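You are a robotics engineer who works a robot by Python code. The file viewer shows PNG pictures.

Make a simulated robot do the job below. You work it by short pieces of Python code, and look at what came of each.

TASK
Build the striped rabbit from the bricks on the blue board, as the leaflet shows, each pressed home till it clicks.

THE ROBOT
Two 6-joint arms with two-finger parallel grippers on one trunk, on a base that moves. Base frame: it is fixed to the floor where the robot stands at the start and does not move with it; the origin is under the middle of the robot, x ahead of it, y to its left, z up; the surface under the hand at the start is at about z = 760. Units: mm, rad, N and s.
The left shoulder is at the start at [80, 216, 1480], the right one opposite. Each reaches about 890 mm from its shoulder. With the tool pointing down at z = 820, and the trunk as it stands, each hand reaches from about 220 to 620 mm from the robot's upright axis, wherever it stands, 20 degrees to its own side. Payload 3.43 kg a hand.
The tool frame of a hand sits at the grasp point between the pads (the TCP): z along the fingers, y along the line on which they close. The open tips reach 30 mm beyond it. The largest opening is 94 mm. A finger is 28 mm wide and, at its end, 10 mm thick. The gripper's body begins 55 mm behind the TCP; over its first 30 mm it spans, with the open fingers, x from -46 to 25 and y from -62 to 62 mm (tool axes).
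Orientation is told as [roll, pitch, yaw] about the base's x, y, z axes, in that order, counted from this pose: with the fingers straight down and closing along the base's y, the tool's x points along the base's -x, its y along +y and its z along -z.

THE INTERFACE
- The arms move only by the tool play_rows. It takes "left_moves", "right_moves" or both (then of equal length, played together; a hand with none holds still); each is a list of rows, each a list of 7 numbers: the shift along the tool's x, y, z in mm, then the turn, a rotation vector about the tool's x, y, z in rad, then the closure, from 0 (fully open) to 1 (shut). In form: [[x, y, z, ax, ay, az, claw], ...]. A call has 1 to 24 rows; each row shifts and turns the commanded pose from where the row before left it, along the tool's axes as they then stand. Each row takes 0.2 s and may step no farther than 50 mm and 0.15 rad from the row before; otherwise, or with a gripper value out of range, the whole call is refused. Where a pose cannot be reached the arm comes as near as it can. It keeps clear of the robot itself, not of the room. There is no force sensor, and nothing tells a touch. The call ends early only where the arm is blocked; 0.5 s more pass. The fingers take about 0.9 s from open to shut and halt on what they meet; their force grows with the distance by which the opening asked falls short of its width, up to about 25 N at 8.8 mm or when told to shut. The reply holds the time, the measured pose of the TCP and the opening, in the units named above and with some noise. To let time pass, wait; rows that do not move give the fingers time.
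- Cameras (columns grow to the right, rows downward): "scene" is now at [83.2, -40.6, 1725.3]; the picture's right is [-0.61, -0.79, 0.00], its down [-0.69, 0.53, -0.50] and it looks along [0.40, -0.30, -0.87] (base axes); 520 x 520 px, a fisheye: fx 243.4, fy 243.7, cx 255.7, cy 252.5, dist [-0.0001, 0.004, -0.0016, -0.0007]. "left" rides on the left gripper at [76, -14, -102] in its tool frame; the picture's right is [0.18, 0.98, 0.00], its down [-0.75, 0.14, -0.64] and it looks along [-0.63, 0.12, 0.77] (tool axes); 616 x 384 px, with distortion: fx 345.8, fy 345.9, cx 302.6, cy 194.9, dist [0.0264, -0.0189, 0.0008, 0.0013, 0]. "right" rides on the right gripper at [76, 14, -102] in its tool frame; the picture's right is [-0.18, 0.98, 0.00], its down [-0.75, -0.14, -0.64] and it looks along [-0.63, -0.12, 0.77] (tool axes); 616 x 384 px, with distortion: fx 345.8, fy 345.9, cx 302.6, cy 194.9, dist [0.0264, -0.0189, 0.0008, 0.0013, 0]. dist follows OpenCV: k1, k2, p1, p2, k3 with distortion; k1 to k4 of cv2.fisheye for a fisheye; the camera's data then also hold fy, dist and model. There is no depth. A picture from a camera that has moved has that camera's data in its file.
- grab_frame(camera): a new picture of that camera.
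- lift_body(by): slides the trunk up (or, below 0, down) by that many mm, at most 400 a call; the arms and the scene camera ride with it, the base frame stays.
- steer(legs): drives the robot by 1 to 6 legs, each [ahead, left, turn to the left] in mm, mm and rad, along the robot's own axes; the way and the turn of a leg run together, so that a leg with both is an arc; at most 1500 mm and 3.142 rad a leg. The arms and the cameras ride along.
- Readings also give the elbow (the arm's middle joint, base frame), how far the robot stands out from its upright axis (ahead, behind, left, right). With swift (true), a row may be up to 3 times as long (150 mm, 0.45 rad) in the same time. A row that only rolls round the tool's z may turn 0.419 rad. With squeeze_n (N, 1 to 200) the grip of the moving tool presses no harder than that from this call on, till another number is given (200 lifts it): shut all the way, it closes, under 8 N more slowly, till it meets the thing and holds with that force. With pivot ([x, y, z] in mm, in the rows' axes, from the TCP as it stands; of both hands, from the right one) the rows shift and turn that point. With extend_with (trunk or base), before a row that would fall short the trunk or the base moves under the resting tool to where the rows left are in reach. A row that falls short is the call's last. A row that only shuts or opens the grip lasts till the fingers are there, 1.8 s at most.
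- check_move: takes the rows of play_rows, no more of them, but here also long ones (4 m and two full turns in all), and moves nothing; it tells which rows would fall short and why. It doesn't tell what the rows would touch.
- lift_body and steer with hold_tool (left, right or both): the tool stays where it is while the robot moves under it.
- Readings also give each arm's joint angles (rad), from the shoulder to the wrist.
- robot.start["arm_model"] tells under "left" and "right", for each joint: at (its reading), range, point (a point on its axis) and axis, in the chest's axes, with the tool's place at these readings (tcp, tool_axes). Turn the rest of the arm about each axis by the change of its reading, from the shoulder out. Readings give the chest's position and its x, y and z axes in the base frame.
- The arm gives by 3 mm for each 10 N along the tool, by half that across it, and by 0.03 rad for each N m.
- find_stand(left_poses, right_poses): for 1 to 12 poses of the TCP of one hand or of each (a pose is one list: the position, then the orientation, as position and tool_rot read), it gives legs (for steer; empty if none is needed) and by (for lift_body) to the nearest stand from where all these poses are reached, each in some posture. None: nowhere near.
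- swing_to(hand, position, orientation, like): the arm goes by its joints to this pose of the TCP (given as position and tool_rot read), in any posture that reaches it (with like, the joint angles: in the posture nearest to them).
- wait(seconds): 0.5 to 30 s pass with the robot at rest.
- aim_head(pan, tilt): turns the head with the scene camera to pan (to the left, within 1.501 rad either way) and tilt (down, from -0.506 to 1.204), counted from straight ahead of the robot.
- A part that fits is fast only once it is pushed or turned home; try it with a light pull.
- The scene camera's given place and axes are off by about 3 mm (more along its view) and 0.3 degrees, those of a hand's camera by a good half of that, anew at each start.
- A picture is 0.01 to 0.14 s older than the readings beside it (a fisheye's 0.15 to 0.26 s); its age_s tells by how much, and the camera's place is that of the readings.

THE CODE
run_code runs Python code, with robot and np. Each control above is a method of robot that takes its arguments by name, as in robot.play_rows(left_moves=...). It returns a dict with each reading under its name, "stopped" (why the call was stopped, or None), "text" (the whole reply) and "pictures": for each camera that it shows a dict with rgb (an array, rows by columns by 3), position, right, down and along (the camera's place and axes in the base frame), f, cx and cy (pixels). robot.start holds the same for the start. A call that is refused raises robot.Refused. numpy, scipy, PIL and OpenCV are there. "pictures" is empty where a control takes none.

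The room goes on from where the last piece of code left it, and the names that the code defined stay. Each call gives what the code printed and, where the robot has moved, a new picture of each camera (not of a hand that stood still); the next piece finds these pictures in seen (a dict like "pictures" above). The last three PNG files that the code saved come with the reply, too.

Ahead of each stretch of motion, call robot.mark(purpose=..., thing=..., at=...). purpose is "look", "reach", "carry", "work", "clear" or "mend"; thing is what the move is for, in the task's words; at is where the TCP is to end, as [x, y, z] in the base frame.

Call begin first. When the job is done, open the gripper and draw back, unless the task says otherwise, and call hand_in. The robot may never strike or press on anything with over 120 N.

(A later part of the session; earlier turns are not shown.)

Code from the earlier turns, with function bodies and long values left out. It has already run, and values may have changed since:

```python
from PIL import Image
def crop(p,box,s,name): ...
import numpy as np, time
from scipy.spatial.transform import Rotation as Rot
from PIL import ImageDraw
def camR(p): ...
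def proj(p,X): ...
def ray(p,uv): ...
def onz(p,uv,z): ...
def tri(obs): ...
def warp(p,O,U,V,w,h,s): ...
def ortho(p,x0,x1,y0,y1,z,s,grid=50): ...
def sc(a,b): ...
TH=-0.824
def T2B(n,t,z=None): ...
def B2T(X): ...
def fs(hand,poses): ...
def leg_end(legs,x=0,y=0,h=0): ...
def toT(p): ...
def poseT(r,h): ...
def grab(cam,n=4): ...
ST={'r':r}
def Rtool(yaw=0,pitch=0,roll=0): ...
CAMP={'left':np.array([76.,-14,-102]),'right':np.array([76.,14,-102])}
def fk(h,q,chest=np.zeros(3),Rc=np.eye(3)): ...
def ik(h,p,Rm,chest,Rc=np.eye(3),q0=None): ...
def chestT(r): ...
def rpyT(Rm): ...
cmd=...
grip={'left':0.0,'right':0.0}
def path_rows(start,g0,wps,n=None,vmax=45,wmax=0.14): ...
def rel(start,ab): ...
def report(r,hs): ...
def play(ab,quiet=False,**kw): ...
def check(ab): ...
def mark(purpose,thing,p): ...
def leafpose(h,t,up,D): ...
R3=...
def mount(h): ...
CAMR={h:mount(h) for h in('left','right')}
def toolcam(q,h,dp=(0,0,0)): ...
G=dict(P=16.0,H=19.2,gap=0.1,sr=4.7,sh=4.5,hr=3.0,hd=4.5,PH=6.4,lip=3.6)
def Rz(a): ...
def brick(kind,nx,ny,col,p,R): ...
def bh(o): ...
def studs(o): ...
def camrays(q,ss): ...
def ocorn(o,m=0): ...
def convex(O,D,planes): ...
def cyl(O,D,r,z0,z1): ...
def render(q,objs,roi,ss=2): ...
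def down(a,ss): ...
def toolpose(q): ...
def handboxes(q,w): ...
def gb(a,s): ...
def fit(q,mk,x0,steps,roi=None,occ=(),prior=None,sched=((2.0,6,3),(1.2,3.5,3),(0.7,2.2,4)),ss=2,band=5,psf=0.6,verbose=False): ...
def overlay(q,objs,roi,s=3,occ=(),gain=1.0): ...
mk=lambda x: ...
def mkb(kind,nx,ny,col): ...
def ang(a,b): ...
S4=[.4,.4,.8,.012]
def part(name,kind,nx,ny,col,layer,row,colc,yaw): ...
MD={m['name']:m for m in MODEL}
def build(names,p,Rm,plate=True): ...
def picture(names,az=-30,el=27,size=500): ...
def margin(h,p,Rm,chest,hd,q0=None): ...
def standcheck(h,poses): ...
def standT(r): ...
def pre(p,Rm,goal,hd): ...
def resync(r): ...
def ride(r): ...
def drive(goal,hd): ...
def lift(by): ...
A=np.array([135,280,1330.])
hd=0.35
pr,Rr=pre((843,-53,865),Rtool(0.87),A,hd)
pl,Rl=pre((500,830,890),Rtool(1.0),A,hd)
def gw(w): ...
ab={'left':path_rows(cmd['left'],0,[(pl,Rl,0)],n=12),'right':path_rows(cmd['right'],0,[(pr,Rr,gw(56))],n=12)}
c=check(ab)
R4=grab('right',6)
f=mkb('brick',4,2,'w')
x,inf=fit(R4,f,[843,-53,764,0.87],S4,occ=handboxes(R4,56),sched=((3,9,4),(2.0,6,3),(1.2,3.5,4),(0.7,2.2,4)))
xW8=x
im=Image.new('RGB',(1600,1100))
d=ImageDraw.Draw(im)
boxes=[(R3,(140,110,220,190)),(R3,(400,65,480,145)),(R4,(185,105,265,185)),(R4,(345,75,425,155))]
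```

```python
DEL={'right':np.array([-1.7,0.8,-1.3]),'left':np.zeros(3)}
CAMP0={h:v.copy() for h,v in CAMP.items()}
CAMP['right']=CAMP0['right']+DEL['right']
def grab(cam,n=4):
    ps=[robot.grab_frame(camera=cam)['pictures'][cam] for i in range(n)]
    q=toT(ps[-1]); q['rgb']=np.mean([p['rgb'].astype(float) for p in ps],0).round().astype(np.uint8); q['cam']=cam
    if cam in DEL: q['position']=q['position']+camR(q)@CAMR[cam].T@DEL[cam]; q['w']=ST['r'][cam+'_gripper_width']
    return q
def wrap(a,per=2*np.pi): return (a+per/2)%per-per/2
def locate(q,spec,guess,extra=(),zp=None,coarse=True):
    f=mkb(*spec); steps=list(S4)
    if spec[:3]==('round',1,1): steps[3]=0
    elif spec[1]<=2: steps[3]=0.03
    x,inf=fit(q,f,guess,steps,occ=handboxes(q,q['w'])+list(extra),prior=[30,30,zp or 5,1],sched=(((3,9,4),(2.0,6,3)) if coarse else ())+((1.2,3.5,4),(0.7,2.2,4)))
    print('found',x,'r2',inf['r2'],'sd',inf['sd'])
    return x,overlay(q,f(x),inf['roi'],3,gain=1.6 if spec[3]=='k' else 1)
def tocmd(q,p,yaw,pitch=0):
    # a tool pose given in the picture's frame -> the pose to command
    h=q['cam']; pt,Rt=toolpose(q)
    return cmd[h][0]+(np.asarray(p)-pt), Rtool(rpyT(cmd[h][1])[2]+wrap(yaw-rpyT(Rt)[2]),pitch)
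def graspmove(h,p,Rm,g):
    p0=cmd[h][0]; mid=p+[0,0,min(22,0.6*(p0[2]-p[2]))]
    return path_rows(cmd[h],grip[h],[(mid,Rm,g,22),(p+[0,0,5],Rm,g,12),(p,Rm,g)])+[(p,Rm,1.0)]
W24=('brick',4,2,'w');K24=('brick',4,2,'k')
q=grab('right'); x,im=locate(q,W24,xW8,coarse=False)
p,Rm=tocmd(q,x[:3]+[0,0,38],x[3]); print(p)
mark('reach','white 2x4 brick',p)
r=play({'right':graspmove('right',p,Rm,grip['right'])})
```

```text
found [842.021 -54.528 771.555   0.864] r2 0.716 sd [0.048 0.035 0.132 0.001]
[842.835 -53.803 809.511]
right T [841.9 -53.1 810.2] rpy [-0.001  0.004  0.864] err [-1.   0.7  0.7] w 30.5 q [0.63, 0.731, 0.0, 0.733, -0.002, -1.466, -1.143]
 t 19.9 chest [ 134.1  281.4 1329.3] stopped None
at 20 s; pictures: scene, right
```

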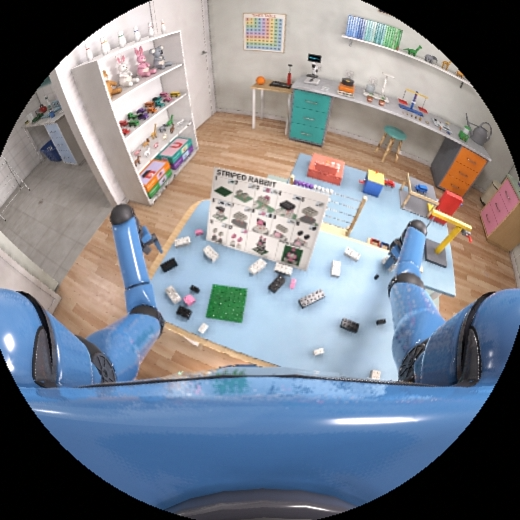

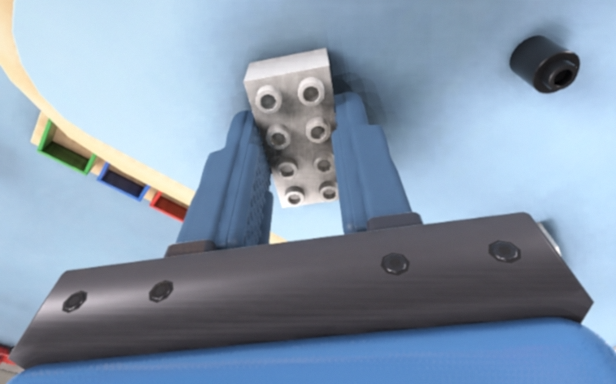

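```python
qh=q; f=mkb(*W24)
for gam in(1.0,2.2):
  G['gam']=gam
  for qq in(R4,qh):
    for z in(765,772):
        x,inf=fit(qq,f,[842.5,-55,z,.865],S4,occ=handboxes(qq,56),sched=((1.2,3.5,6),(0.7,2.2,8))); print(gam,qq['position'],x,inf['r2'])
G['gam']=2.2
q5=grab('right',6)
x,inf=fit(q5,f,[842.5,-54,769,.865],S4,occ=handboxes(q5,q5['w']+2),sched=((2,6,3),(1.2,3.5,6),(0.7,2.2,8)),verbose=True)
pt,Rt=toolpose(q5); print(Rt.T@(x[:3]-pt), x[3]-rpyT(Rt)[2])
im=Image.new('RGB',(1400,900)); im.paste(overlay(q5,f(x),inf['roi'],4,handboxes(q5,q5['w']+2)),(0,0)); im.paste(Image.fromarray(q5['rgb']).crop((215,30,385,230)).resize((680,800),Image.BICUBIC),(700,0)); im.save('a.png')
```

```text
1.0 [781.726 -97.183 968.5  ] [842.858 -55.527 767.141   0.865] 0.785
1.0 [781.726 -97.183 968.5  ] [842.942 -55.51  766.989   0.864] 0.785
1.0 [782.207 -95.366 969.799] [841.326 -56.449 767.794   0.866] 0.361
1.0 [782.207 -95.366 969.799] [843.407 -53.695 768.318   0.864] 0.8
2.2 [781.726 -97.183 968.5  ] [842.688 -55.573 767.553   0.865] 0.817
2.2 [781.726 -97.183 968.5  ] [842.69  -55.568 767.557   0.865] 0.817
2.2 [782.207 -95.366 969.799] [839.967 -56.32  773.246   0.866] 0.421
2.2 [782.207 -95.366 969.799] [843.167 -53.771 768.869   0.865] 0.825
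2 [841.407 -53.821 771.77    0.862] 0.307
2 [842.523 -53.002 770.139   0.871] 0.451
2 [843.132 -52.328 769.399   0.87 ] 0.548
1.2 [843.283 -52.261 768.815   0.868] 0.6
1.2 [843.287 -52.308 768.8     0.867] 0.615
0.7 [843.473 -52.271 768.279   0.867] 0.609
0.7 [843.46  -52.282 768.299   0.867] 0.632
[-2.357 -0.077 40.85 ] 0.0014449948509200894
at 20 s; pictures: a.png
```

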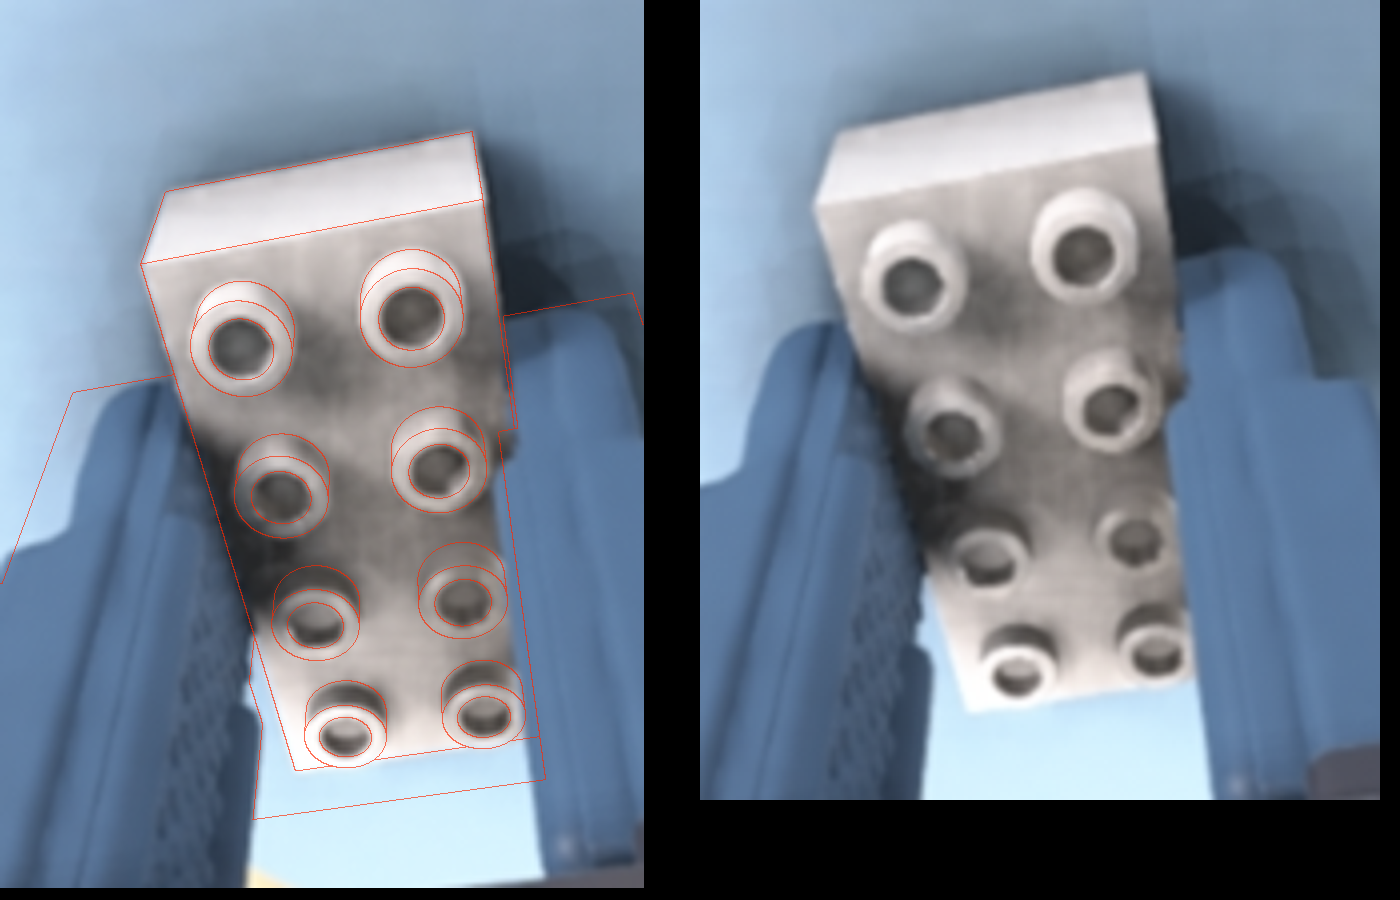

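```python
SCH=((3,9,5),(2.0,6,6),(1.2,3.5,7),(0.7,2.2,7))
def locate(q,spec,guess,extra=(),zp=None,c0=0):
    f=mkb(*spec); steps=list(S4)
    if spec[:3]==('round',1,1): steps[3]=0
    elif spec[1]<=2: steps[3]=0.03
    x,inf=fit(q,f,guess,steps,occ=handboxes(q,q['w']+2)+list(extra),prior=[30,30,zp or 3,1],sched=SCH[c0:])
    print('found',x,'r2',inf['r2'],'sd',inf['sd'])
    return x,overlay(q,f(x),inf['roi'],3,gain=1.6 if spec[3]=='k' else 1)
def flow(h,pts,Rend,g=None,vmax=44,rad=35,rot=(0.12,0.92),gspan=(0.1,0.8),start=None,g0=None,yawpath=None):
    p0,Ra=start or cmd[h]; g0=grip[h] if g0 is None else g0; g=g0 if g is None else g
    P_=[np.array(p0,float)]+[np.array(p,float) for p in pts]; C=[P_[0]]
    for i in range(1,len(P_)-1):
        a,b,c=P_[i-1:i+2]; la,lc=np.linalg.norm(a-b),np.linalg.norm(c-b)
        s=b+(a-b)/la*min(rad*3 if 1<i<len(P_)-2 else rad,la*.5); e=b+(c-b)/lc*min(rad*3 if 1<i<len(P_)-2 else rad,lc*.5)
        C+=[(1-t)**2*s+2*t*(1-t)*b+t*t*e for t in np.linspace(0,1,9)]
    C=np.array(C+[P_[-1]]); S=np.r_[0,np.cumsum(np.linalg.norm(np.diff(C,axis=0),axis=1)+1e-9)]; L=S[-1]
    ea,eb=rpyT(Ra),rpyT(Rend); dy=wrap(eb[2]-ea[2]) if yawpath is None else yawpath; de=np.array([eb[0]-ea[0],eb[1]-ea[1],dy])
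    for n in range(2,80):
        v=np.minimum(1,np.minimum(np.arange(1,n+1)/2.5,np.arange(n,0,-1)/3.0)); u=np.cumsum(v)/v.sum()
        out=[]
        for t in u:
            a=np.clip((t-rot[0])/(rot[1]-rot[0]),0,1); e=ea+de*a; b=np.clip((t-gspan[0])/(gspan[1]-gspan[0]),0,1)
            out.append((np.array([np.interp(t*L,S,C[:,k]) for k in range(3)]),Rtool(e[2],e[1],e[0]),g0+(g-g0)*b))
        rr=np.array(rel((p0,Ra),out))
        if np.linalg.norm(rr[:,:3],axis=1).max()<=vmax and np.linalg.norm(rr[:,3:6],axis=1).max()<=0.147: break
    return out
def ikcheck(h,ab,show=False):
    c,Rc=chestT(ST['r']); q=np.array(ST['r'][h+'_joint angles']); worst=0; qs=[]; ez=1e9
    for p,Rm,g in ab:
        q,e=ik(h,p,Rm,c,Rc,q); worst=max(worst,e); qs.append(q); ez=min(ez,fk(h,q,c,Rc)[2][3][2])
    qs=np.array(qs); print(f'ik {h}: rows {len(ab)} miss {worst:.1f} elbow z {ez:.0f} j4 min {qs[:,3].min():.2f} j6 min {qs[:,5].min():.2f} j7 {qs[:,6].min():.2f}..{qs[:,6].max():.2f}')
    return worst<0.5
def run(h,ab,**kw):
    ok=ikcheck(h,ab); c=check({h:ab})
    if not(ok and 'every row' in c['text']): print(c['text']); raise RuntimeError('not in reach')
    return play({h:ab},**kw)
PL=np.array([474.7,511.3,768.3,0.2207])   # plate: x,y,bottom z,yaw
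built=[]
def seat(name,pl=None):
    pl=PL if pl is None else pl; m=MD[name]; c=m['c'].copy(); c[2]=G['PH']+(m['layer']-1)*G['H']
    return pl[:3]+Rz(pl[3])@c, pl[3]+m['yaw']
HELD=dict(h='right',name='footL',off=Rt.T@(x[:3]-pt),dyaw=0.0)
def hoverpose(toolyaw,up):
    p,_=seat(HELD['name']); Rm=Rtool(toolyaw); return p+[0,0,up]-Rm@HELD['off'],Rm
p,Rm=hoverpose(PL[3],14); print(p)
c0=cmd['right'][0]
ab=flow('right',[[c0[0],c0[1],858],[600,210,862],[p[0],p[1],860],p],Rm)
mark('carry','white 2x4 brick',p); r=run('right',ab)
```

```text
[434.154 535.077 829.55 ]
ik right: rows 20 miss 0.0 elbow z 966 j4 min 0.81 j6 min -2.01 j7 -1.14..1.01
right T [432.7 536.8 826.8] rpy [0.002 0.004 0.221] err [-1.4  1.7 -2.7] w 30.5 q [-0.881, 0.29, 0.0, 1.522, 0.003, -1.812, 1.012]
 t 24.4 chest [ 134.1  281.2 1329.3] stopped None
at 24 s; pictures: scene, right
```

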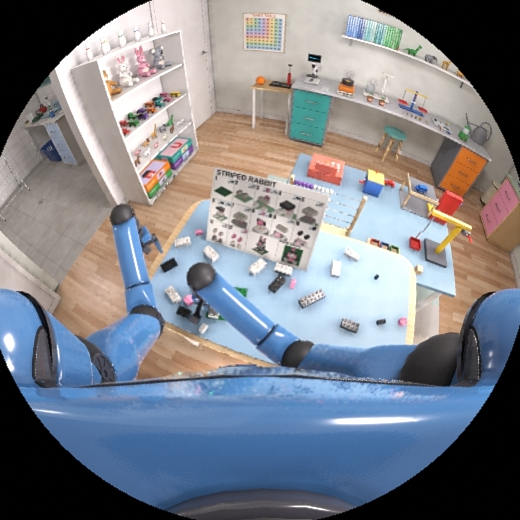

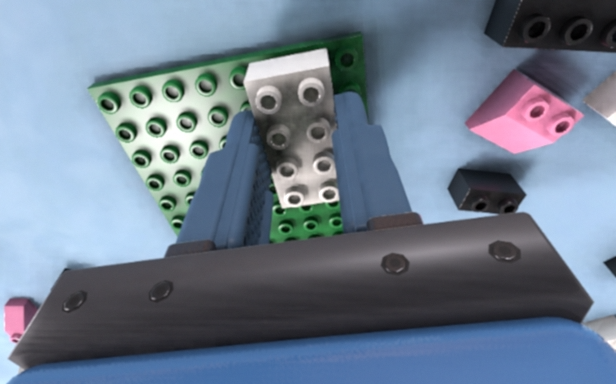

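```python
def asbox(o,m=0.5):
    h=bh(o)+G['sh']; return dict(kind='box',col=None,p=o['p']+o['R']@[0,0,h/2],R=o['R'],half=np.array([o['nx']*8+m,o['ny']*8+m,h/2+m]))
def spec(name): m=MD[name]; return (m['kind'],m['nx'],m['ny'],m['col'])
def fitplate(q,x0,occ,c0=1,names=None,tilt=False):
    names=built if names is None else names
    if tilt: 
        mk=lambda x:build(names,x[:3],Rot.from_rotvec([x[4],x[5],0]).as_matrix()@Rz(x[3])); x,inf=fit(q,mk,list(x0[:4])+[0,0],[.3,.3,.5,.005,.008,.008],occ=occ,prior=[10,10,5,.2,.05,.05],sched=SCH[c0:])
    else:
        mk=lambda x:build(names,x[:3],Rz(x[3])); x,inf=fit(q,mk,x0,[.3,.3,.5,.005],occ=occ,prior=[10,10,3,.2],sched=SCH[c0:])
    return x,inf,mk(x)
def fitheld(q,c0=1,pitch=True):
    pt,Rt=toolpose(q); sp=spec(HELD['name']); y0=rpyT(Rt)[2]; ay=Rt[:,1]
    mk=lambda x:[brick(*sp,x[:3],Rot.from_rotvec(ay*x[4]).as_matrix()@Rz(x[3]))]
    st=[.3,.3,.5,.012 if sp[1]>2 else .03,0.015 if pitch else 0]
    if sp[:3]==('round',1,1): st[3]=0
    x,inf=fit(q,mk,[*(pt+Rt@HELD['off']),y0+HELD['dyaw'],0],st,occ=handboxes(q,q['w']+2),prior=[3,3,2,.2 if sp[0]=='round' else .01,.01],sched=SCH[c0:])
    return x,inf,mk(x)
q=grab('right',6); t0=time.time()
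xh,ih,oh=fitheld(q); pt,Rt=toolpose(q); print('held',xh,ih,Rt.T@(xh[:3]-pt),xh[3]-rpyT(Rt)[2])
hb=handboxes(q,q['w']+2)
for gam in(2.2,1.0,0.5):
    G['gam']=gam
    xp,ip,op=fitplate(q,PL,hb+[asbox(oh[0])],c0=0); print('plate',gam,xp,ip,time.time()-t0)
G['gam']=1.0
print(fitplate(q,xp,hb+[asbox(oh[0])],c0=2,tilt=True)[:2])
overlay(q,op+oh,(80,20,400,250),4,hb).save('a.png'); print(pt,rpyT(Rt))
```

```text
held [435.944 537.14  787.1     0.22   -0.003] {'r2': np.float64(0.675), 'sd': array([0.037, 0.02 , 0.061, 0.001, 0.001]), 'roi': (212, 19, 370, 239)} [-2.602 -0.129 40.877] 0.00011009491228938795
plate 2.2 [474.761 513.031 769.537   0.219] {'r2': np.float64(0.534), 'sd': array([0.042, 0.036, 0.076, 0.   ]), 'roi': (47, 2, 394, 286)} 39.50135517120361
plate 1.0 [474.523 513.211 769.818   0.219] {'r2': np.float64(0.657), 'sd': array([0.035, 0.031, 0.067, 0.   ]), 'roi': (47, 2, 394, 286)} 59.366952896118164
plate 0.5 [474.464 513.266 769.89    0.22 ] {'r2': np.float64(0.684), 'sd': array([0.032, 0.029, 0.063, 0.   ]), 'roi': (47, 2, 394, 286)} 80.53456401824951
(array([474.283, 513.404, 770.164,   0.22 ,   0.006,   0.008]), {'r2': np.float64(0.661), 'sd': array([0.042, 0.037, 0.095, 0.   , 0.001, 0.001]), 'roi': (49, 3, 397, 288)})
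[433.49  536.727 827.984] [-0.     0.003  0.22 ]
at 24 s; pictures: a.png
```

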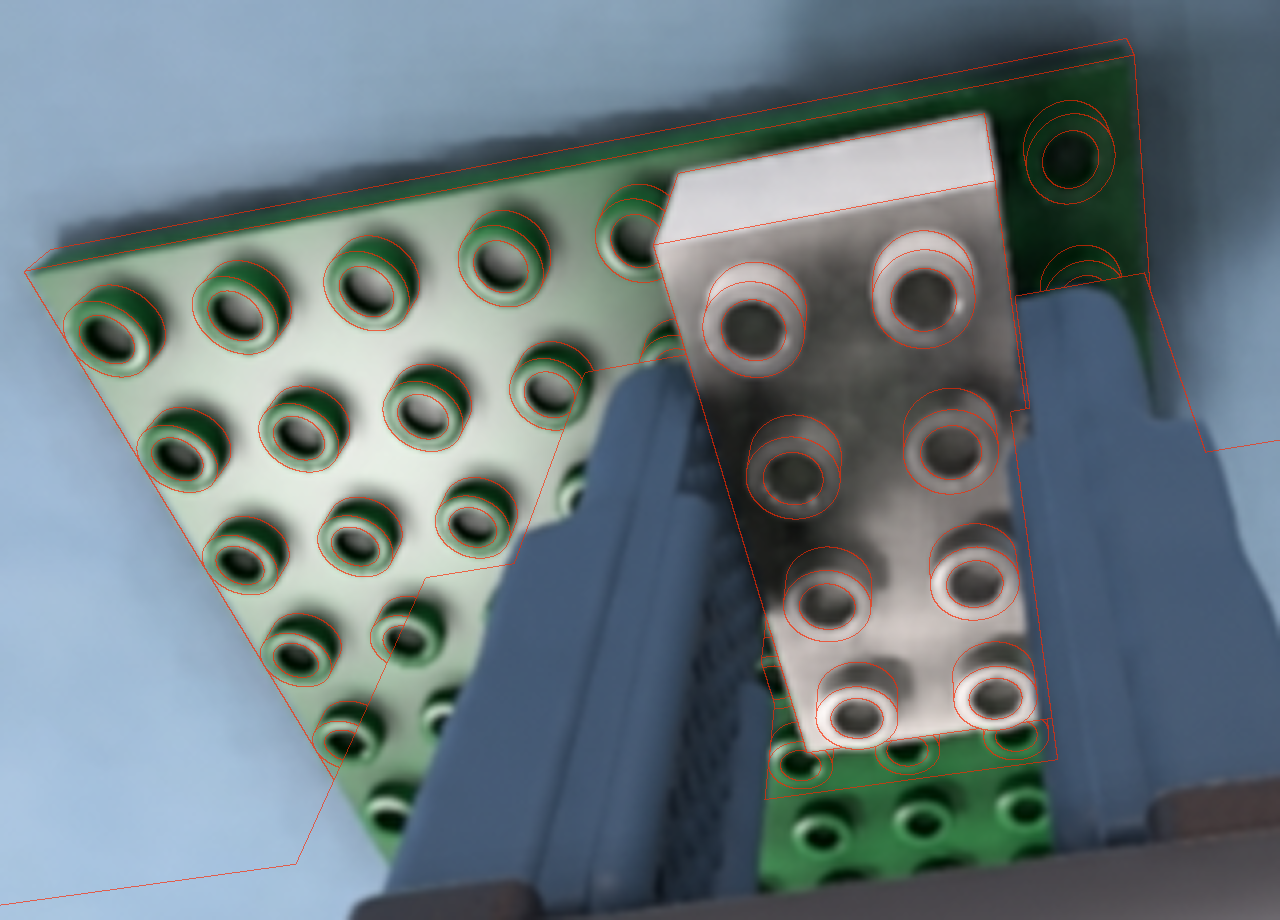

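```python
G['gam']=1.0
def handboxes(q,w):
    p,Rt=toolpose(q); B=[]
    def bx(lo,hi): lo,hi=np.array(lo,float),np.array(hi,float); B.append(dict(kind='box',col=None,p=p+Rt@((lo+hi)/2),R=Rt,half=np.abs(hi-lo)/2))
    for s in(1,-1):
        bx((-14.3,s*(w/2),-55),(14.3,s*(w/2+11),30.3)); bx((-14.3,s*(w/2),-55),(14.3,s*(w/2+18),-8)); bx((-14.3,s*(w/2-2),-55),(14.3,s*(w/2+3),7)); bx((-14.3,s*(w/2-1),-60),(17,s*(w/2+20),-49))
    bx((-30,-64,-85),(25,64,-54))
    return B
def gap(q,c0=1,show=True,pitch=True):
    global PL
    G['gam']=1.6; xh,ih,oh=fitheld(q,c0,pitch); pt,Rt=toolpose(q); hb=handboxes(q,q['w']+2); G['gam']=1.0
    xp,ip,op=fitplate(q,PL,hb+[asbox(oh[0])],c0=c0); s,sy=seat(HELD['name'],xp)
    per=np.pi if MD[HELD['name']]['nx']!=MD[HELD['name']]['ny'] else np.pi/2
    d=s-xh[:3]; dy=wrap(sy-xh[3],per) if spec(HELD['name'])[:3]!=('round',1,1) else 0
    HELD['off']=Rt.T@(xh[:3]-pt); HELD['dyaw']=xh[3]-rpyT(Rt)[2]; PL=xp
    print('in hand',HELD['off'],'dyaw %.3f pitch %.3f'%(HELD['dyaw'],xh[4]),'r2',ih['r2'],'| plate',xp,'r2',ip['r2'],'| to seat',d,'turn %.3f'%dy,'| tool-cmd',pt-cmd[q['cam']][0])
    if show:
        c=proj(q,xh[:3]); u0=int(np.clip(c[0]-170,0,616-340)); overlay(q,op+oh,(u0,0,u0+340,250),3,hb,gain=1.3).save('a.png')
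    return d,dy
PL=xp; HELD['off']=Rt.T@(xh[:3]-pt)
s,sy=seat('footL'); d=s-xh[:3]; dy=wrap(sy-xh[3],np.pi); print(d,dy)
def downrows(h,d,dy,extra):
    p0,Ra=cmd[h]; e=rpyT(Ra); Rm=Rtool(e[2]+dy,e[1],e[0]); off=HELD['off']
    ps=p0+Ra@off+d-Rm@off     # commanded pose with the brick on its seat
    up=-d[2]; w=[]
    if up>7: w.append((ps+[0,0,6.5],Rm,1,8))
    w+=[(ps+[0,0,min(3,up)],Rm,1,4),(ps-[0,0,extra],Rm,1,3)]
    return path_rows(cmd[h],1,w),ps,Rm
ab,PS,RS=downrows('right',d,dy,3)
mark('work','white 2x4 brick',PS); r=play({'right':ab})
q=grab('right',4); d,dy=gap(q)
```

```text
[  0.314   0.38  -10.809] -0.00028068128200087195
right T [434.1 536.9 816.6] rpy [0.005 0.    0.221] err [-0.3  1.4  0.9] w 30.5 q [-0.881, 0.286, 0.0, 1.497, 0.002, -1.78, 1.011]
 t 25.4 chest [ 133.5  281.1 1329.5] stopped None
in hand [-2.609 -0.173 40.806] dyaw -0.000 pitch -0.014 r2 0.698 | plate [474.584 513.712 768.705   0.222] r2 0.631 | to seat [-0.652  0.01  -2.439] turn 0.002 | tool-cmd [-0.089  1.908  2.607]
at 25 s; pictures: scene, right, a.png
```

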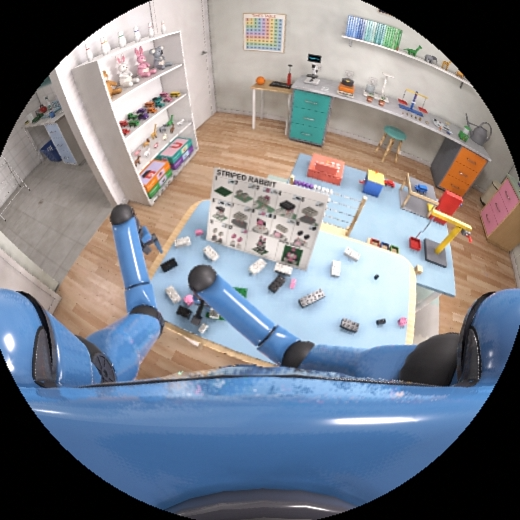

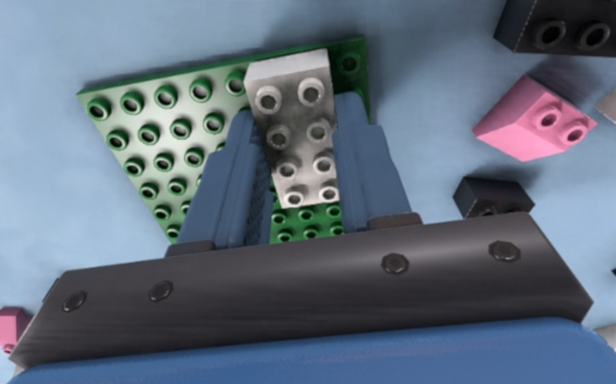

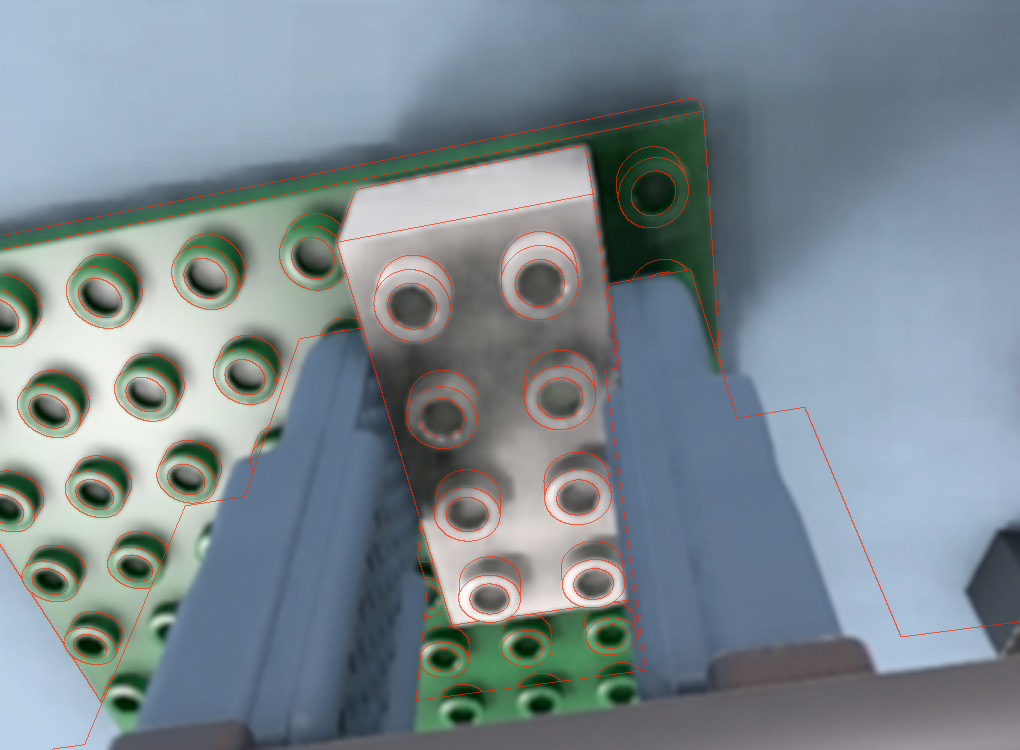

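```python
r=play({'right':path_rows(cmd['right'],1,[(PS-[0,0,9],RS,1,3)])})
q=grab('right',4); d,dy=gap(q,c0=2)
```

```text
right T [434.1 537.3 816.7] rpy [ 0.    -0.001  0.222] err [-0.4  1.8  7. ] w 30.5 q [-0.883, 0.288, 0.0, 1.485, -0.002, -1.773, 1.012]
 t 26.3 chest [ 133.   280.7 1331. ] stopped None
in hand [-2.513 -0.121 40.689] dyaw 0.001 pitch -0.015 r2 0.682 | plate [474.877 514.112 769.478   0.224] r2 0.637 | to seat [-0.644 -0.015  0.219] turn 0.002 | tool-cmd [0.149 2.323 6.6  ]
at 26 s; pictures: scene, a.png
```

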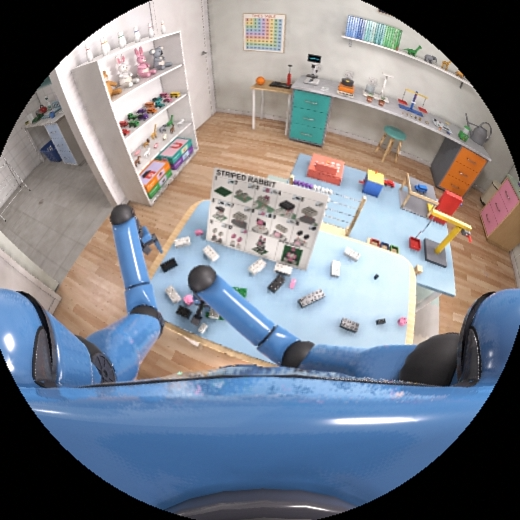

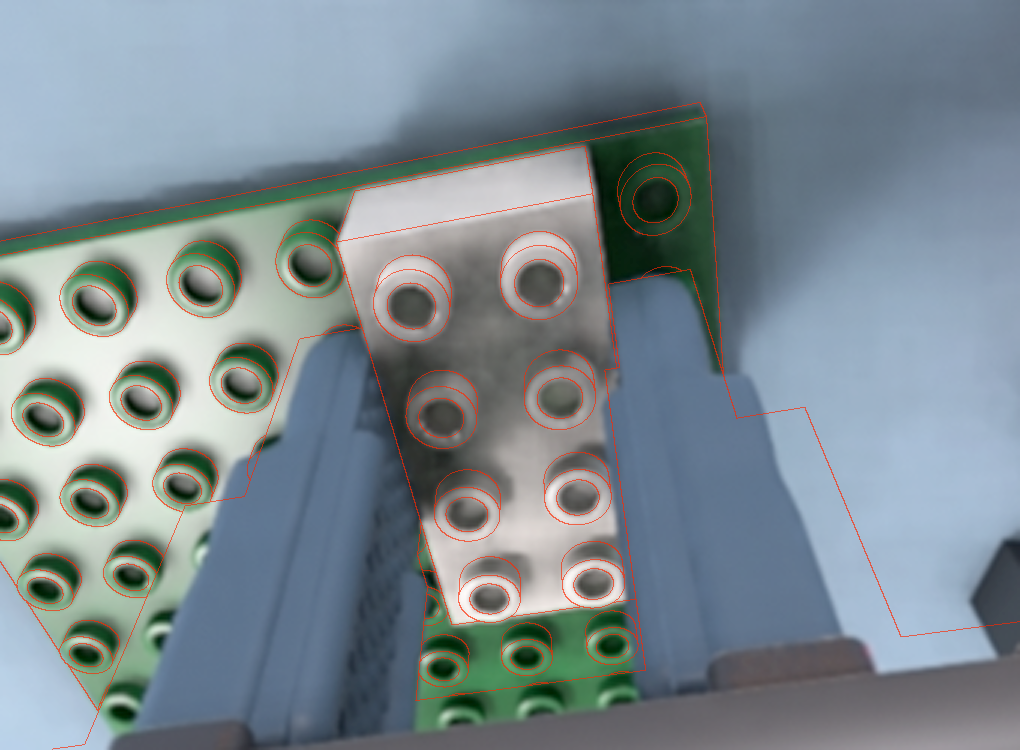

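```python
r=play({'right':path_rows(cmd['right'],1,[(PS+[0,0,2.0],RS,1,6)])})
q=grab('right',4); d,dy=gap(q,c0=2,pitch=False,show=False)
# fixed reference: the black 1x2 brick beside the plate
print(locate(q,('brick',2,1,'k'),[483,641,768,1.45])[0])
```

```text
right T [433.5 537.1 819.7] rpy [-0.001  0.004  0.222] err [-1.   1.6 -1. ] w 30.5 q [-0.881, 0.286, 0.0, 1.501, 0.005, -1.789, 1.012]
 t 27.0 chest [ 133.9  282.6 1329.4] stopped None
in hand [-2.469 -0.145 40.706] dyaw -0.000 pitch 0.000 r2 0.676 | plate [473.05  514.382 772.056   0.226] r2 0.622 | to seat [-0.364 -0.244 -0.39 ] turn 0.004 | tool-cmd [-1.611  2.741 -1.176]
found [480.417 646.231 765.633   1.588] r2 0.33 sd [0.424 0.421 0.755 0.01 ]
[480.417 646.231 765.633   1.588]
at 27 s; pictures: scene, right
```

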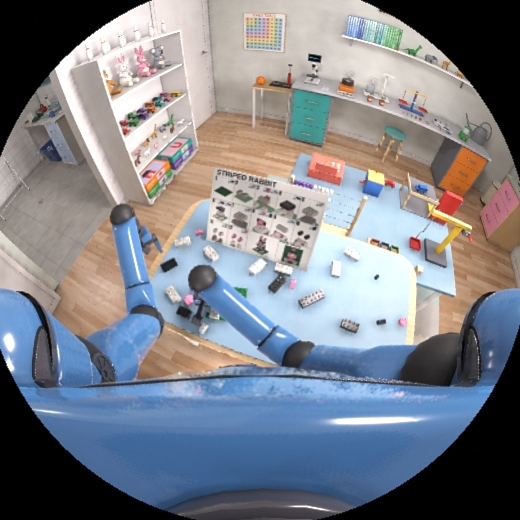

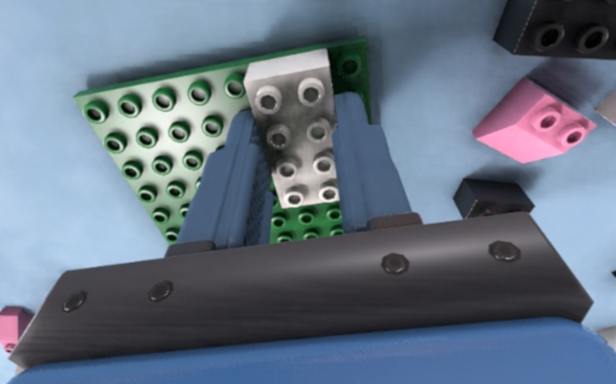

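```python
def release(w_open,down=0.5):
    h=HELD['h']; p=PS-[0,0,down]
    mark('clear',HELD.get('thing','brick'),p)
    play({h:[(p,RS,1.0),(p,RS,gw(w_open))]},quiet=True); built.append(HELD['name']); PL[2]=769.3
    print('opened to',ST['r'][h+'_gripper_width'])
def tohover(h,thing,p,Rm,w,zt,via=(),gspan=(0.3,0.8),**kw):
    c0=cmd[h][0]; p=np.array(p,float)
    ab=flow(h,[[c0[0],c0[1],zt]]+[[v[0],v[1],v[2] if len(v)>2 else zt] for v in via]+[p],Rm,g=gw(w),gspan=gspan,**kw)
    mark('reach',thing,p); return run(h,ab)
HELD['thing']='white 2x4 brick'
release(44)
r=tohover('right','white 2x4 brick',(836,119,862),Rtool(1.28),54,862,via=[(620,200)])
q=grab('right'); xb,im=locate(q,W24,[834,120,768.5,1.28]); im.save('a.png')
```

```text
opened to 44.5
ik right: rows 17 miss 0.0 elbow z 967 j4 min 1.14 j6 min -2.00 j7 -1.26..1.01
right T [837.2 119.4 860.8] rpy [-0.002  0.002  1.283] err [ 1.2  0.4 -1.2] w 53.8 q [0.328, 0.595, 0.0, 1.14, -0.003, -1.733, -1.26]
 t 32.9 chest [ 134.2  282.8 1329.5] stopped None
found [830.368 116.873 769.554   1.286] r2 0.808 sd [0.022 0.036 0.096 0.001]
at 33 s; pictures: scene, right, a.png
```

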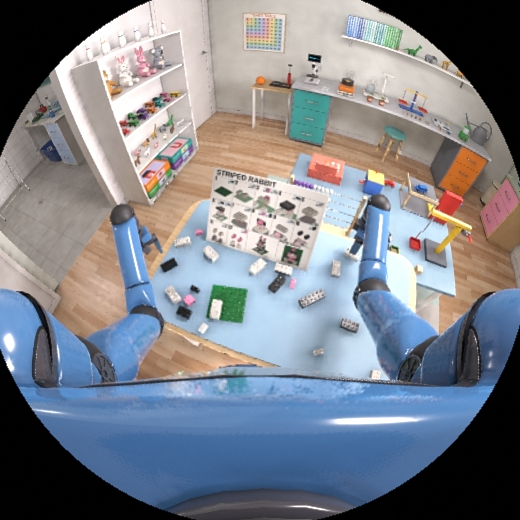

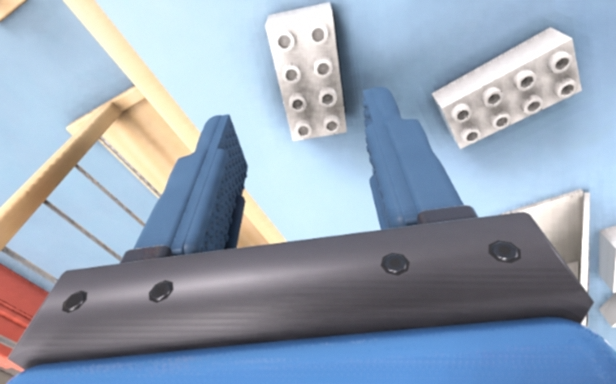

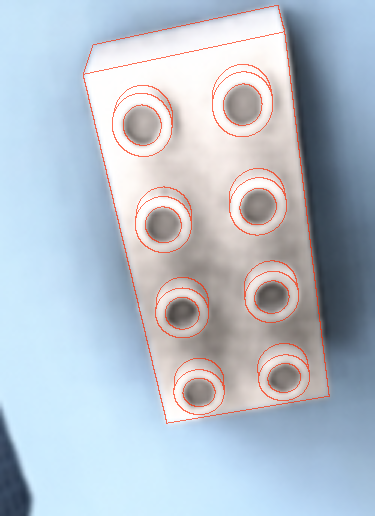

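```python
def pick(q,xb,name,thing,toolyaw,offx=0,tip=8.5,wexp=32,pitch=0):
    """offx: where the brick's centre is to sit along the tool's x; tip: fingertip height over the brick's bottom"""
    h=q['cam']; Rt=Rtool(toolyaw,pitch); off=np.array([offx,0,30+tip])
    p,Rm=tocmd(q,xb[:3]-Rt@off,toolyaw,pitch)
    mark('reach',thing,p); r=run(h,graspmove(h,p,Rm,grip[h]))
    HELD.clear(); HELD.update(h=h,name=name,thing=thing,off=off,dyaw=wrap(xb[3]-toolyaw))
    w=r[h+'_gripper_width']
    if not wexp-4<w<wexp+1: raise RuntimeError(f'unexpected opening {w}')
def carry(toolyaw,zt,via=(),up=13,zend=None,**kw):
    h=HELD['h']; p,Rm=hoverpose(toolyaw,up); c0=cmd[h][0]
    ab=flow(h,[[c0[0],c0[1],kw.pop('z0',zt)]]+[[v[0],v[1],v[2] if len(v)>2 else zt] for v in via]+[[p[0],p[1],zend or max(zt,p[2]+20)],p],Rm,**kw)
    mark('carry',HELD['thing'],p); return run(h,ab)
pick(q,xb,'footR','white 2x4 brick',xb[3])
carry(PL[3],860,via=[(630,190)])
q=grab('right'); d,dy=gap(q,c0=0,pitch=False)
```

```text
ik right: rows 6 miss 0.0 elbow z 1045 j4 min 1.00 j6 min -1.70 j7 -1.27..-1.26
right T [829.3 116.7 807.1] rpy [-0.002  0.002  1.283] err [-0.9 -0.2 -1.2] w 30.5 q [0.332, 0.576, 0.0, 1.005, -0.003, -1.581, -1.264]
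 t 35.1 chest [ 134.2  282.8 1329.5] stopped None
ik right: rows 16 miss 0.0 elbow z 967 j4 min 1.07 j6 min -2.00 j7 -1.27..0.92
right T [446.9 476.9 828.3] rpy [-0.002  0.002  0.224] err [-2.2  0.8  1.1] w 30.5 q [-0.801, 0.148, 0.0, 1.714, 0.0, -1.864, 0.929]
 t 38.7 chest [ 134.2  282.6 1329.5] stopped None
in hand [-0.998 -0.048 38.592] dyaw -0.004 pitch 0.000 r2 0.696 | plate [473.324 511.745 769.077   0.222] r2 0.708 | to seat [  1.308  -1.817 -13.806] turn 0.003 | tool-cmd [-2.144 -0.822  0.676]
at 39 s; pictures: scene, right, a.png
```

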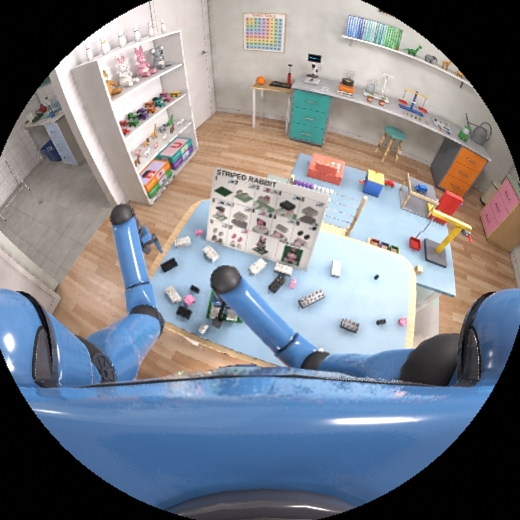

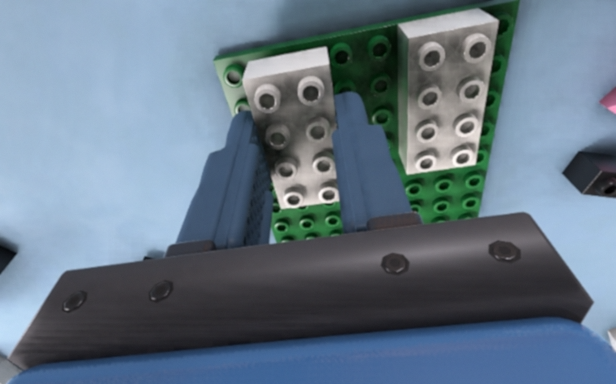

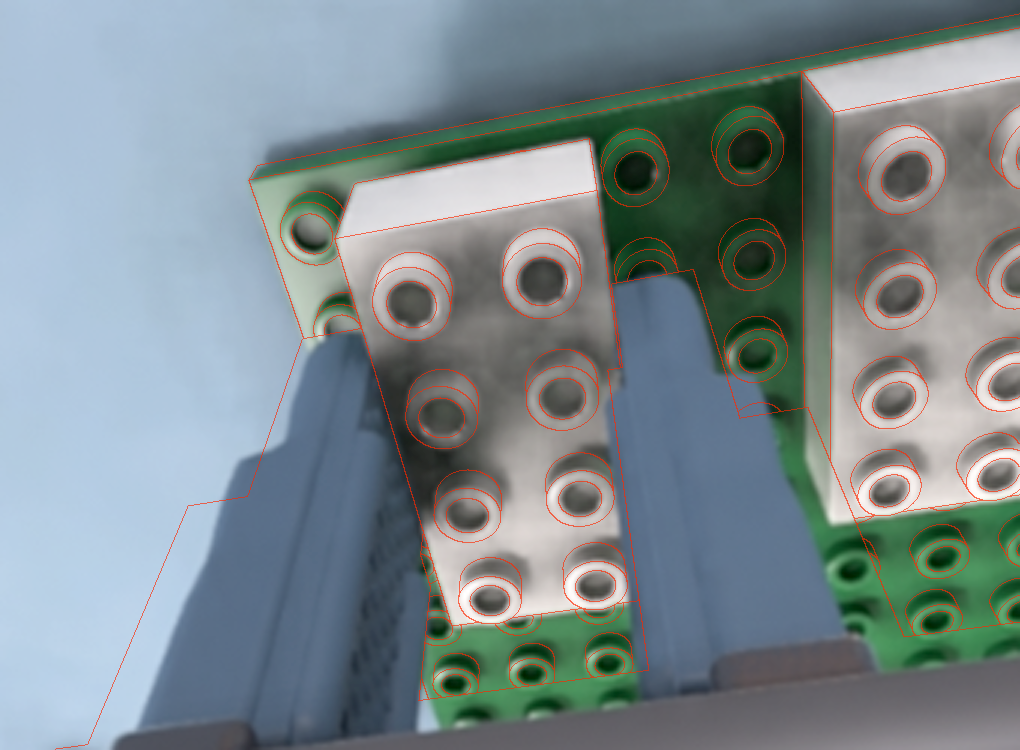

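```python
def press(d,dy,extra=10,pull=2.0):
    global PS,RS
    h=HELD['h']; ab,PS,RS=downrows(h,d,dy,extra)
    ab+=[ab[-1]]
    if pull is not None: ab+=path_rows(ab[-1][:2],1,[(PS+[0,0,pull],RS,1,6)])
    mark('work',HELD['thing'],PS); return play({h:ab})
r=press(d,dy)
q=grab('right'); d,dy=gap(q,c0=1,pitch=False,show=False)
```

```text
right T [450.5 475.4 814.4] rpy [-0.002  0.     0.224] err [ 0.2  1.2 -1. ] w 30.6 q [-0.794, 0.143, 0.0, 1.681, 0.0, -1.826, 0.922]
 t 41.1 chest [ 134.1  282.9 1329.2] stopped None
in hand [-0.892 -0.133 35.88 ] dyaw -0.001 pitch 0.000 r2 0.691 | plate [472.209 512.7   770.294   0.219] r2 0.698 | to seat [-1.587 -0.597 -3.385] turn -0.002 | tool-cmd [-1.699  0.834  0.566]
at 41 s; pictures: scene, right
```

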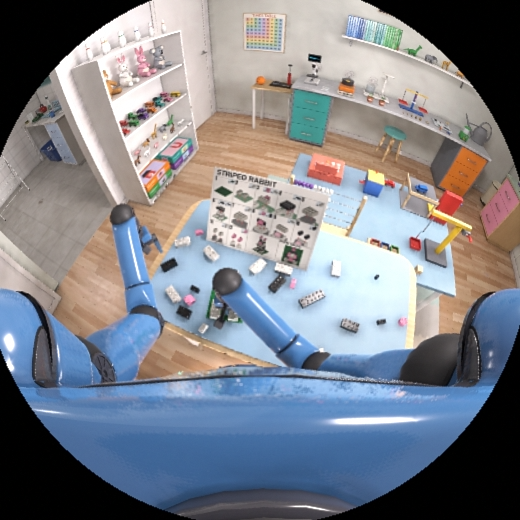

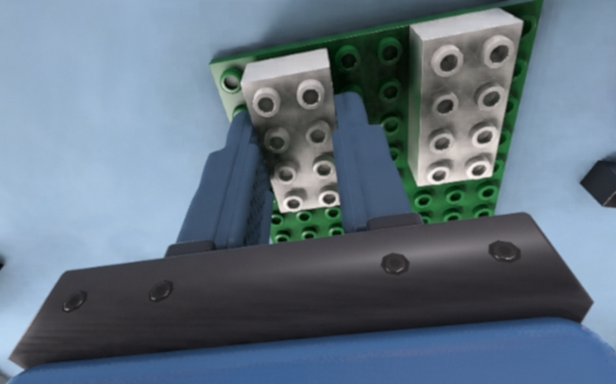

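```python
d,dy=gap(q,c0=2,pitch=True,show=True)
G['gam']=1.0
print(fitplate(q,PL,handboxes(q,32)+[asbox(fitheld(q,3)[2][0])],c0=3,tilt=True)[:2])
q2=grab('right'); print(toolpose(q)[0],toolpose(q2)[0], np.abs(q2['rgb'].astype(float)-q['rgb']).mean())
d,dy=gap(q2,c0=2,pitch=True,show=False)
```

```text
in hand [-0.897 -0.127 35.88 ] dyaw -0.001 pitch -0.000 r2 0.692 | plate [472.208 512.703 770.305   0.219] r2 0.699 | to seat [-1.585 -0.605 -3.375] turn -0.002 | tool-cmd [-1.699  0.834  0.566]
(array([472.26 , 512.719, 770.346,   0.218,   0.001,  -0.003]), {'r2': np.float64(0.7), 'sd': array([0.019, 0.026, 0.041, 0.   , 0.001, 0.001]), 'roi': (177, 0, 588, 289)})
[448.631 475.049 815.96 ] [448.631 475.049 815.96 ] 3.617245276424964
in hand [-0.897 -0.131 35.878] dyaw -0.001 pitch -0.001 r2 0.692 | plate [472.211 512.704 770.298   0.219] r2 0.698 | to seat [-1.586 -0.598 -3.384] turn -0.002 | tool-cmd [-1.699  0.834  0.566]
at 41 s; pictures: a.png
```

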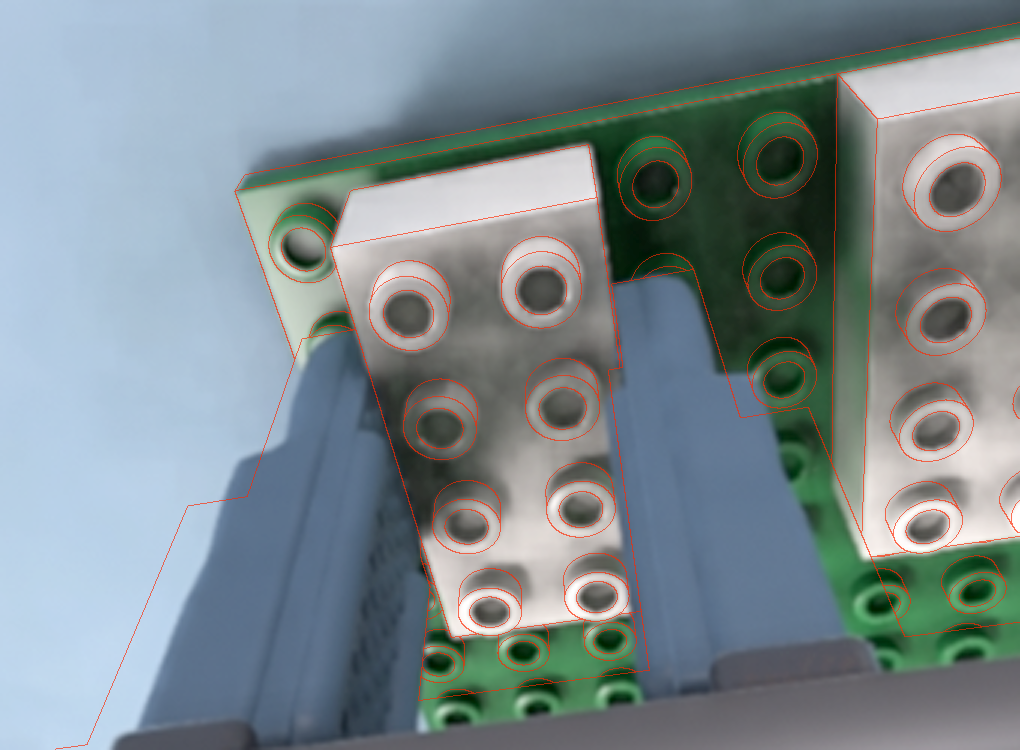

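```python
def fkpose(r,h):
    c,Rc=chestT(r); return fk(h,np.array(r[h+'_joint angles']),c,Rc)[0]
c=np.array([134.2,282.7,1329.4]);Rc=chestT(ST['r'])[1]
print(fk('right',[-0.801,0.148,0,1.714,0,-1.864,0.929],c,Rc)[0],fk('right',[-0.794,0.143,0,1.681,0,-1.826,0.922],c,Rc)[0],cmd['right'][0])
def align(d,dy,up=6.0,purpose='carry'):
    h=HELD['h']; p0,Ra=cmd[h]; e=rpyT(Ra); Rm=Rtool(e[2]+dy,e[1],e[0]); off=HELD['off']
    ps=p0+Ra@off+d-Rm@off+[0,0,up]
    mark(purpose,HELD['thing'],ps); r=play({h:path_rows(cmd[h],1,[(ps,Rm,1,6)])},quiet=True); print('fk-cmd',fkpose(r,h)-ps,r[h+'_joint angles'],chestT(r)[0]); return r
r=align(d,dy,6.0,'mend')
q=grab('right'); d,dy=gap(q,c0=2,pitch=False,show=False)
```

```text
[447.445 477.421 827.321] [450.079 476.376 814.875] [450.33  474.215 815.394]
fk-cmd [-0.638  2.393 -0.593] [-0.798, 0.14, 0.0, 1.693, 0.0, -1.834, 0.923] [ 134.209  282.93  1329.4  ]
in hand [-0.901 -0.086 35.85 ] dyaw -0.000 pitch 0.000 r2 0.688 | plate [473.212 513.078 769.125   0.221] r2 0.717 | to seat [ 0.038 -0.046 -6.311] turn -0.003 | tool-cmd [-0.626  1.231 -0.322]
at 42 s; pictures: scene
```

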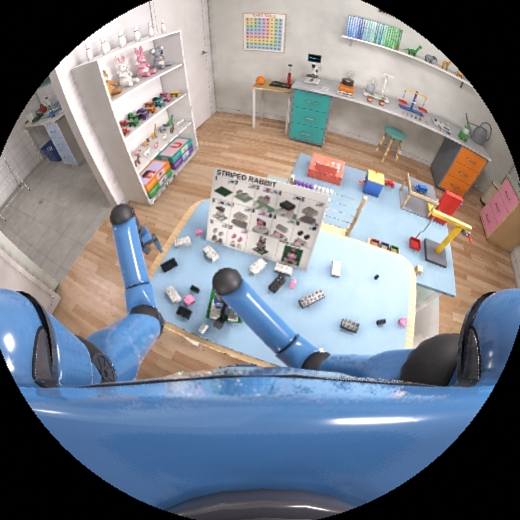

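```python
r=press(d,dy,extra=9.5)
print('fk-cmd',fkpose(r,'right')-cmd['right'][0])
q=grab('right'); d,dy=gap(q,c0=1,pitch=False,show=False)
```

```text
right T [447.2 472.6 812.7] rpy [-0.003  0.002  0.224] err [-1.6 -1.  -1. ] w 30.6 q [-0.798, 0.134, 0.0, 1.682, 0.0, -1.82, 0.925]
 t 43.9 chest [ 134.   282.7 1329.3] stopped None
fk-cmd [-1.602  0.562 -2.195]
in hand [-0.847 -0.059 35.744] dyaw 0.000 pitch 0.000 r2 0.68 | plate [472.477 512.27  770.439   0.222] r2 0.697 | to seat [-0.398  0.208  0.505] turn -0.002 | tool-cmd [-0.927  0.192 -1.621]
at 44 s; pictures: scene, right
```

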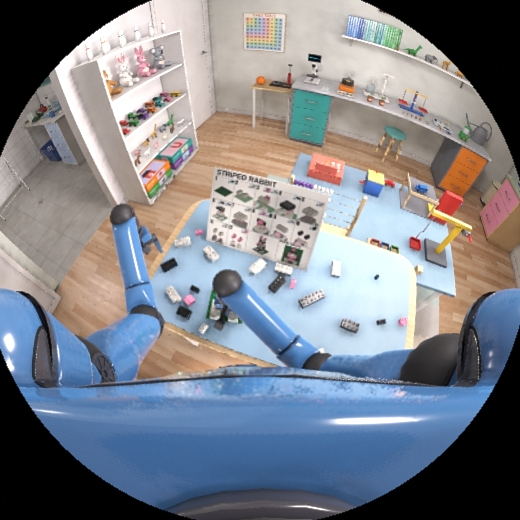

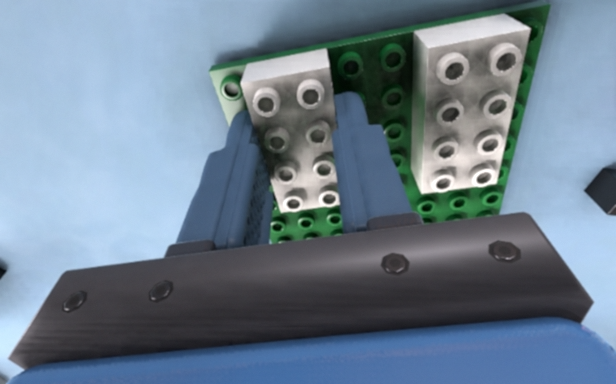

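```python
release(44)
r=tohover('right','round pink brick',(598,-140,858),Rtool(0.26),56,856,via=[(560,180)])
q=grab('right'); xb,im=locate(q,('round',2,2,'p'),[598,-139,768.5,0.26]); im.save('a.png')
```

```text
opened to 44.4
ik right: rows 18 miss 0.0 elbow z 965 j4 min 1.73 j6 min -1.99 j7 -0.93..0.92
right T [ 597.  -141.   856.5] rpy [ 0.004 -0.001  0.259] err [-1.  -1.  -1.5] w 61.4 q [1.019, 0.152, 0.0, 1.801, 0.005, -1.957, -0.925]
 t 48.9 chest [ 134.1  282.8 1329.5] stopped None
found [ 604.426 -136.654  768.814    0.257] r2 0.861 sd [0.084 0.023 0.169 0.002]
at 49 s; pictures: scene, right, a.png
```

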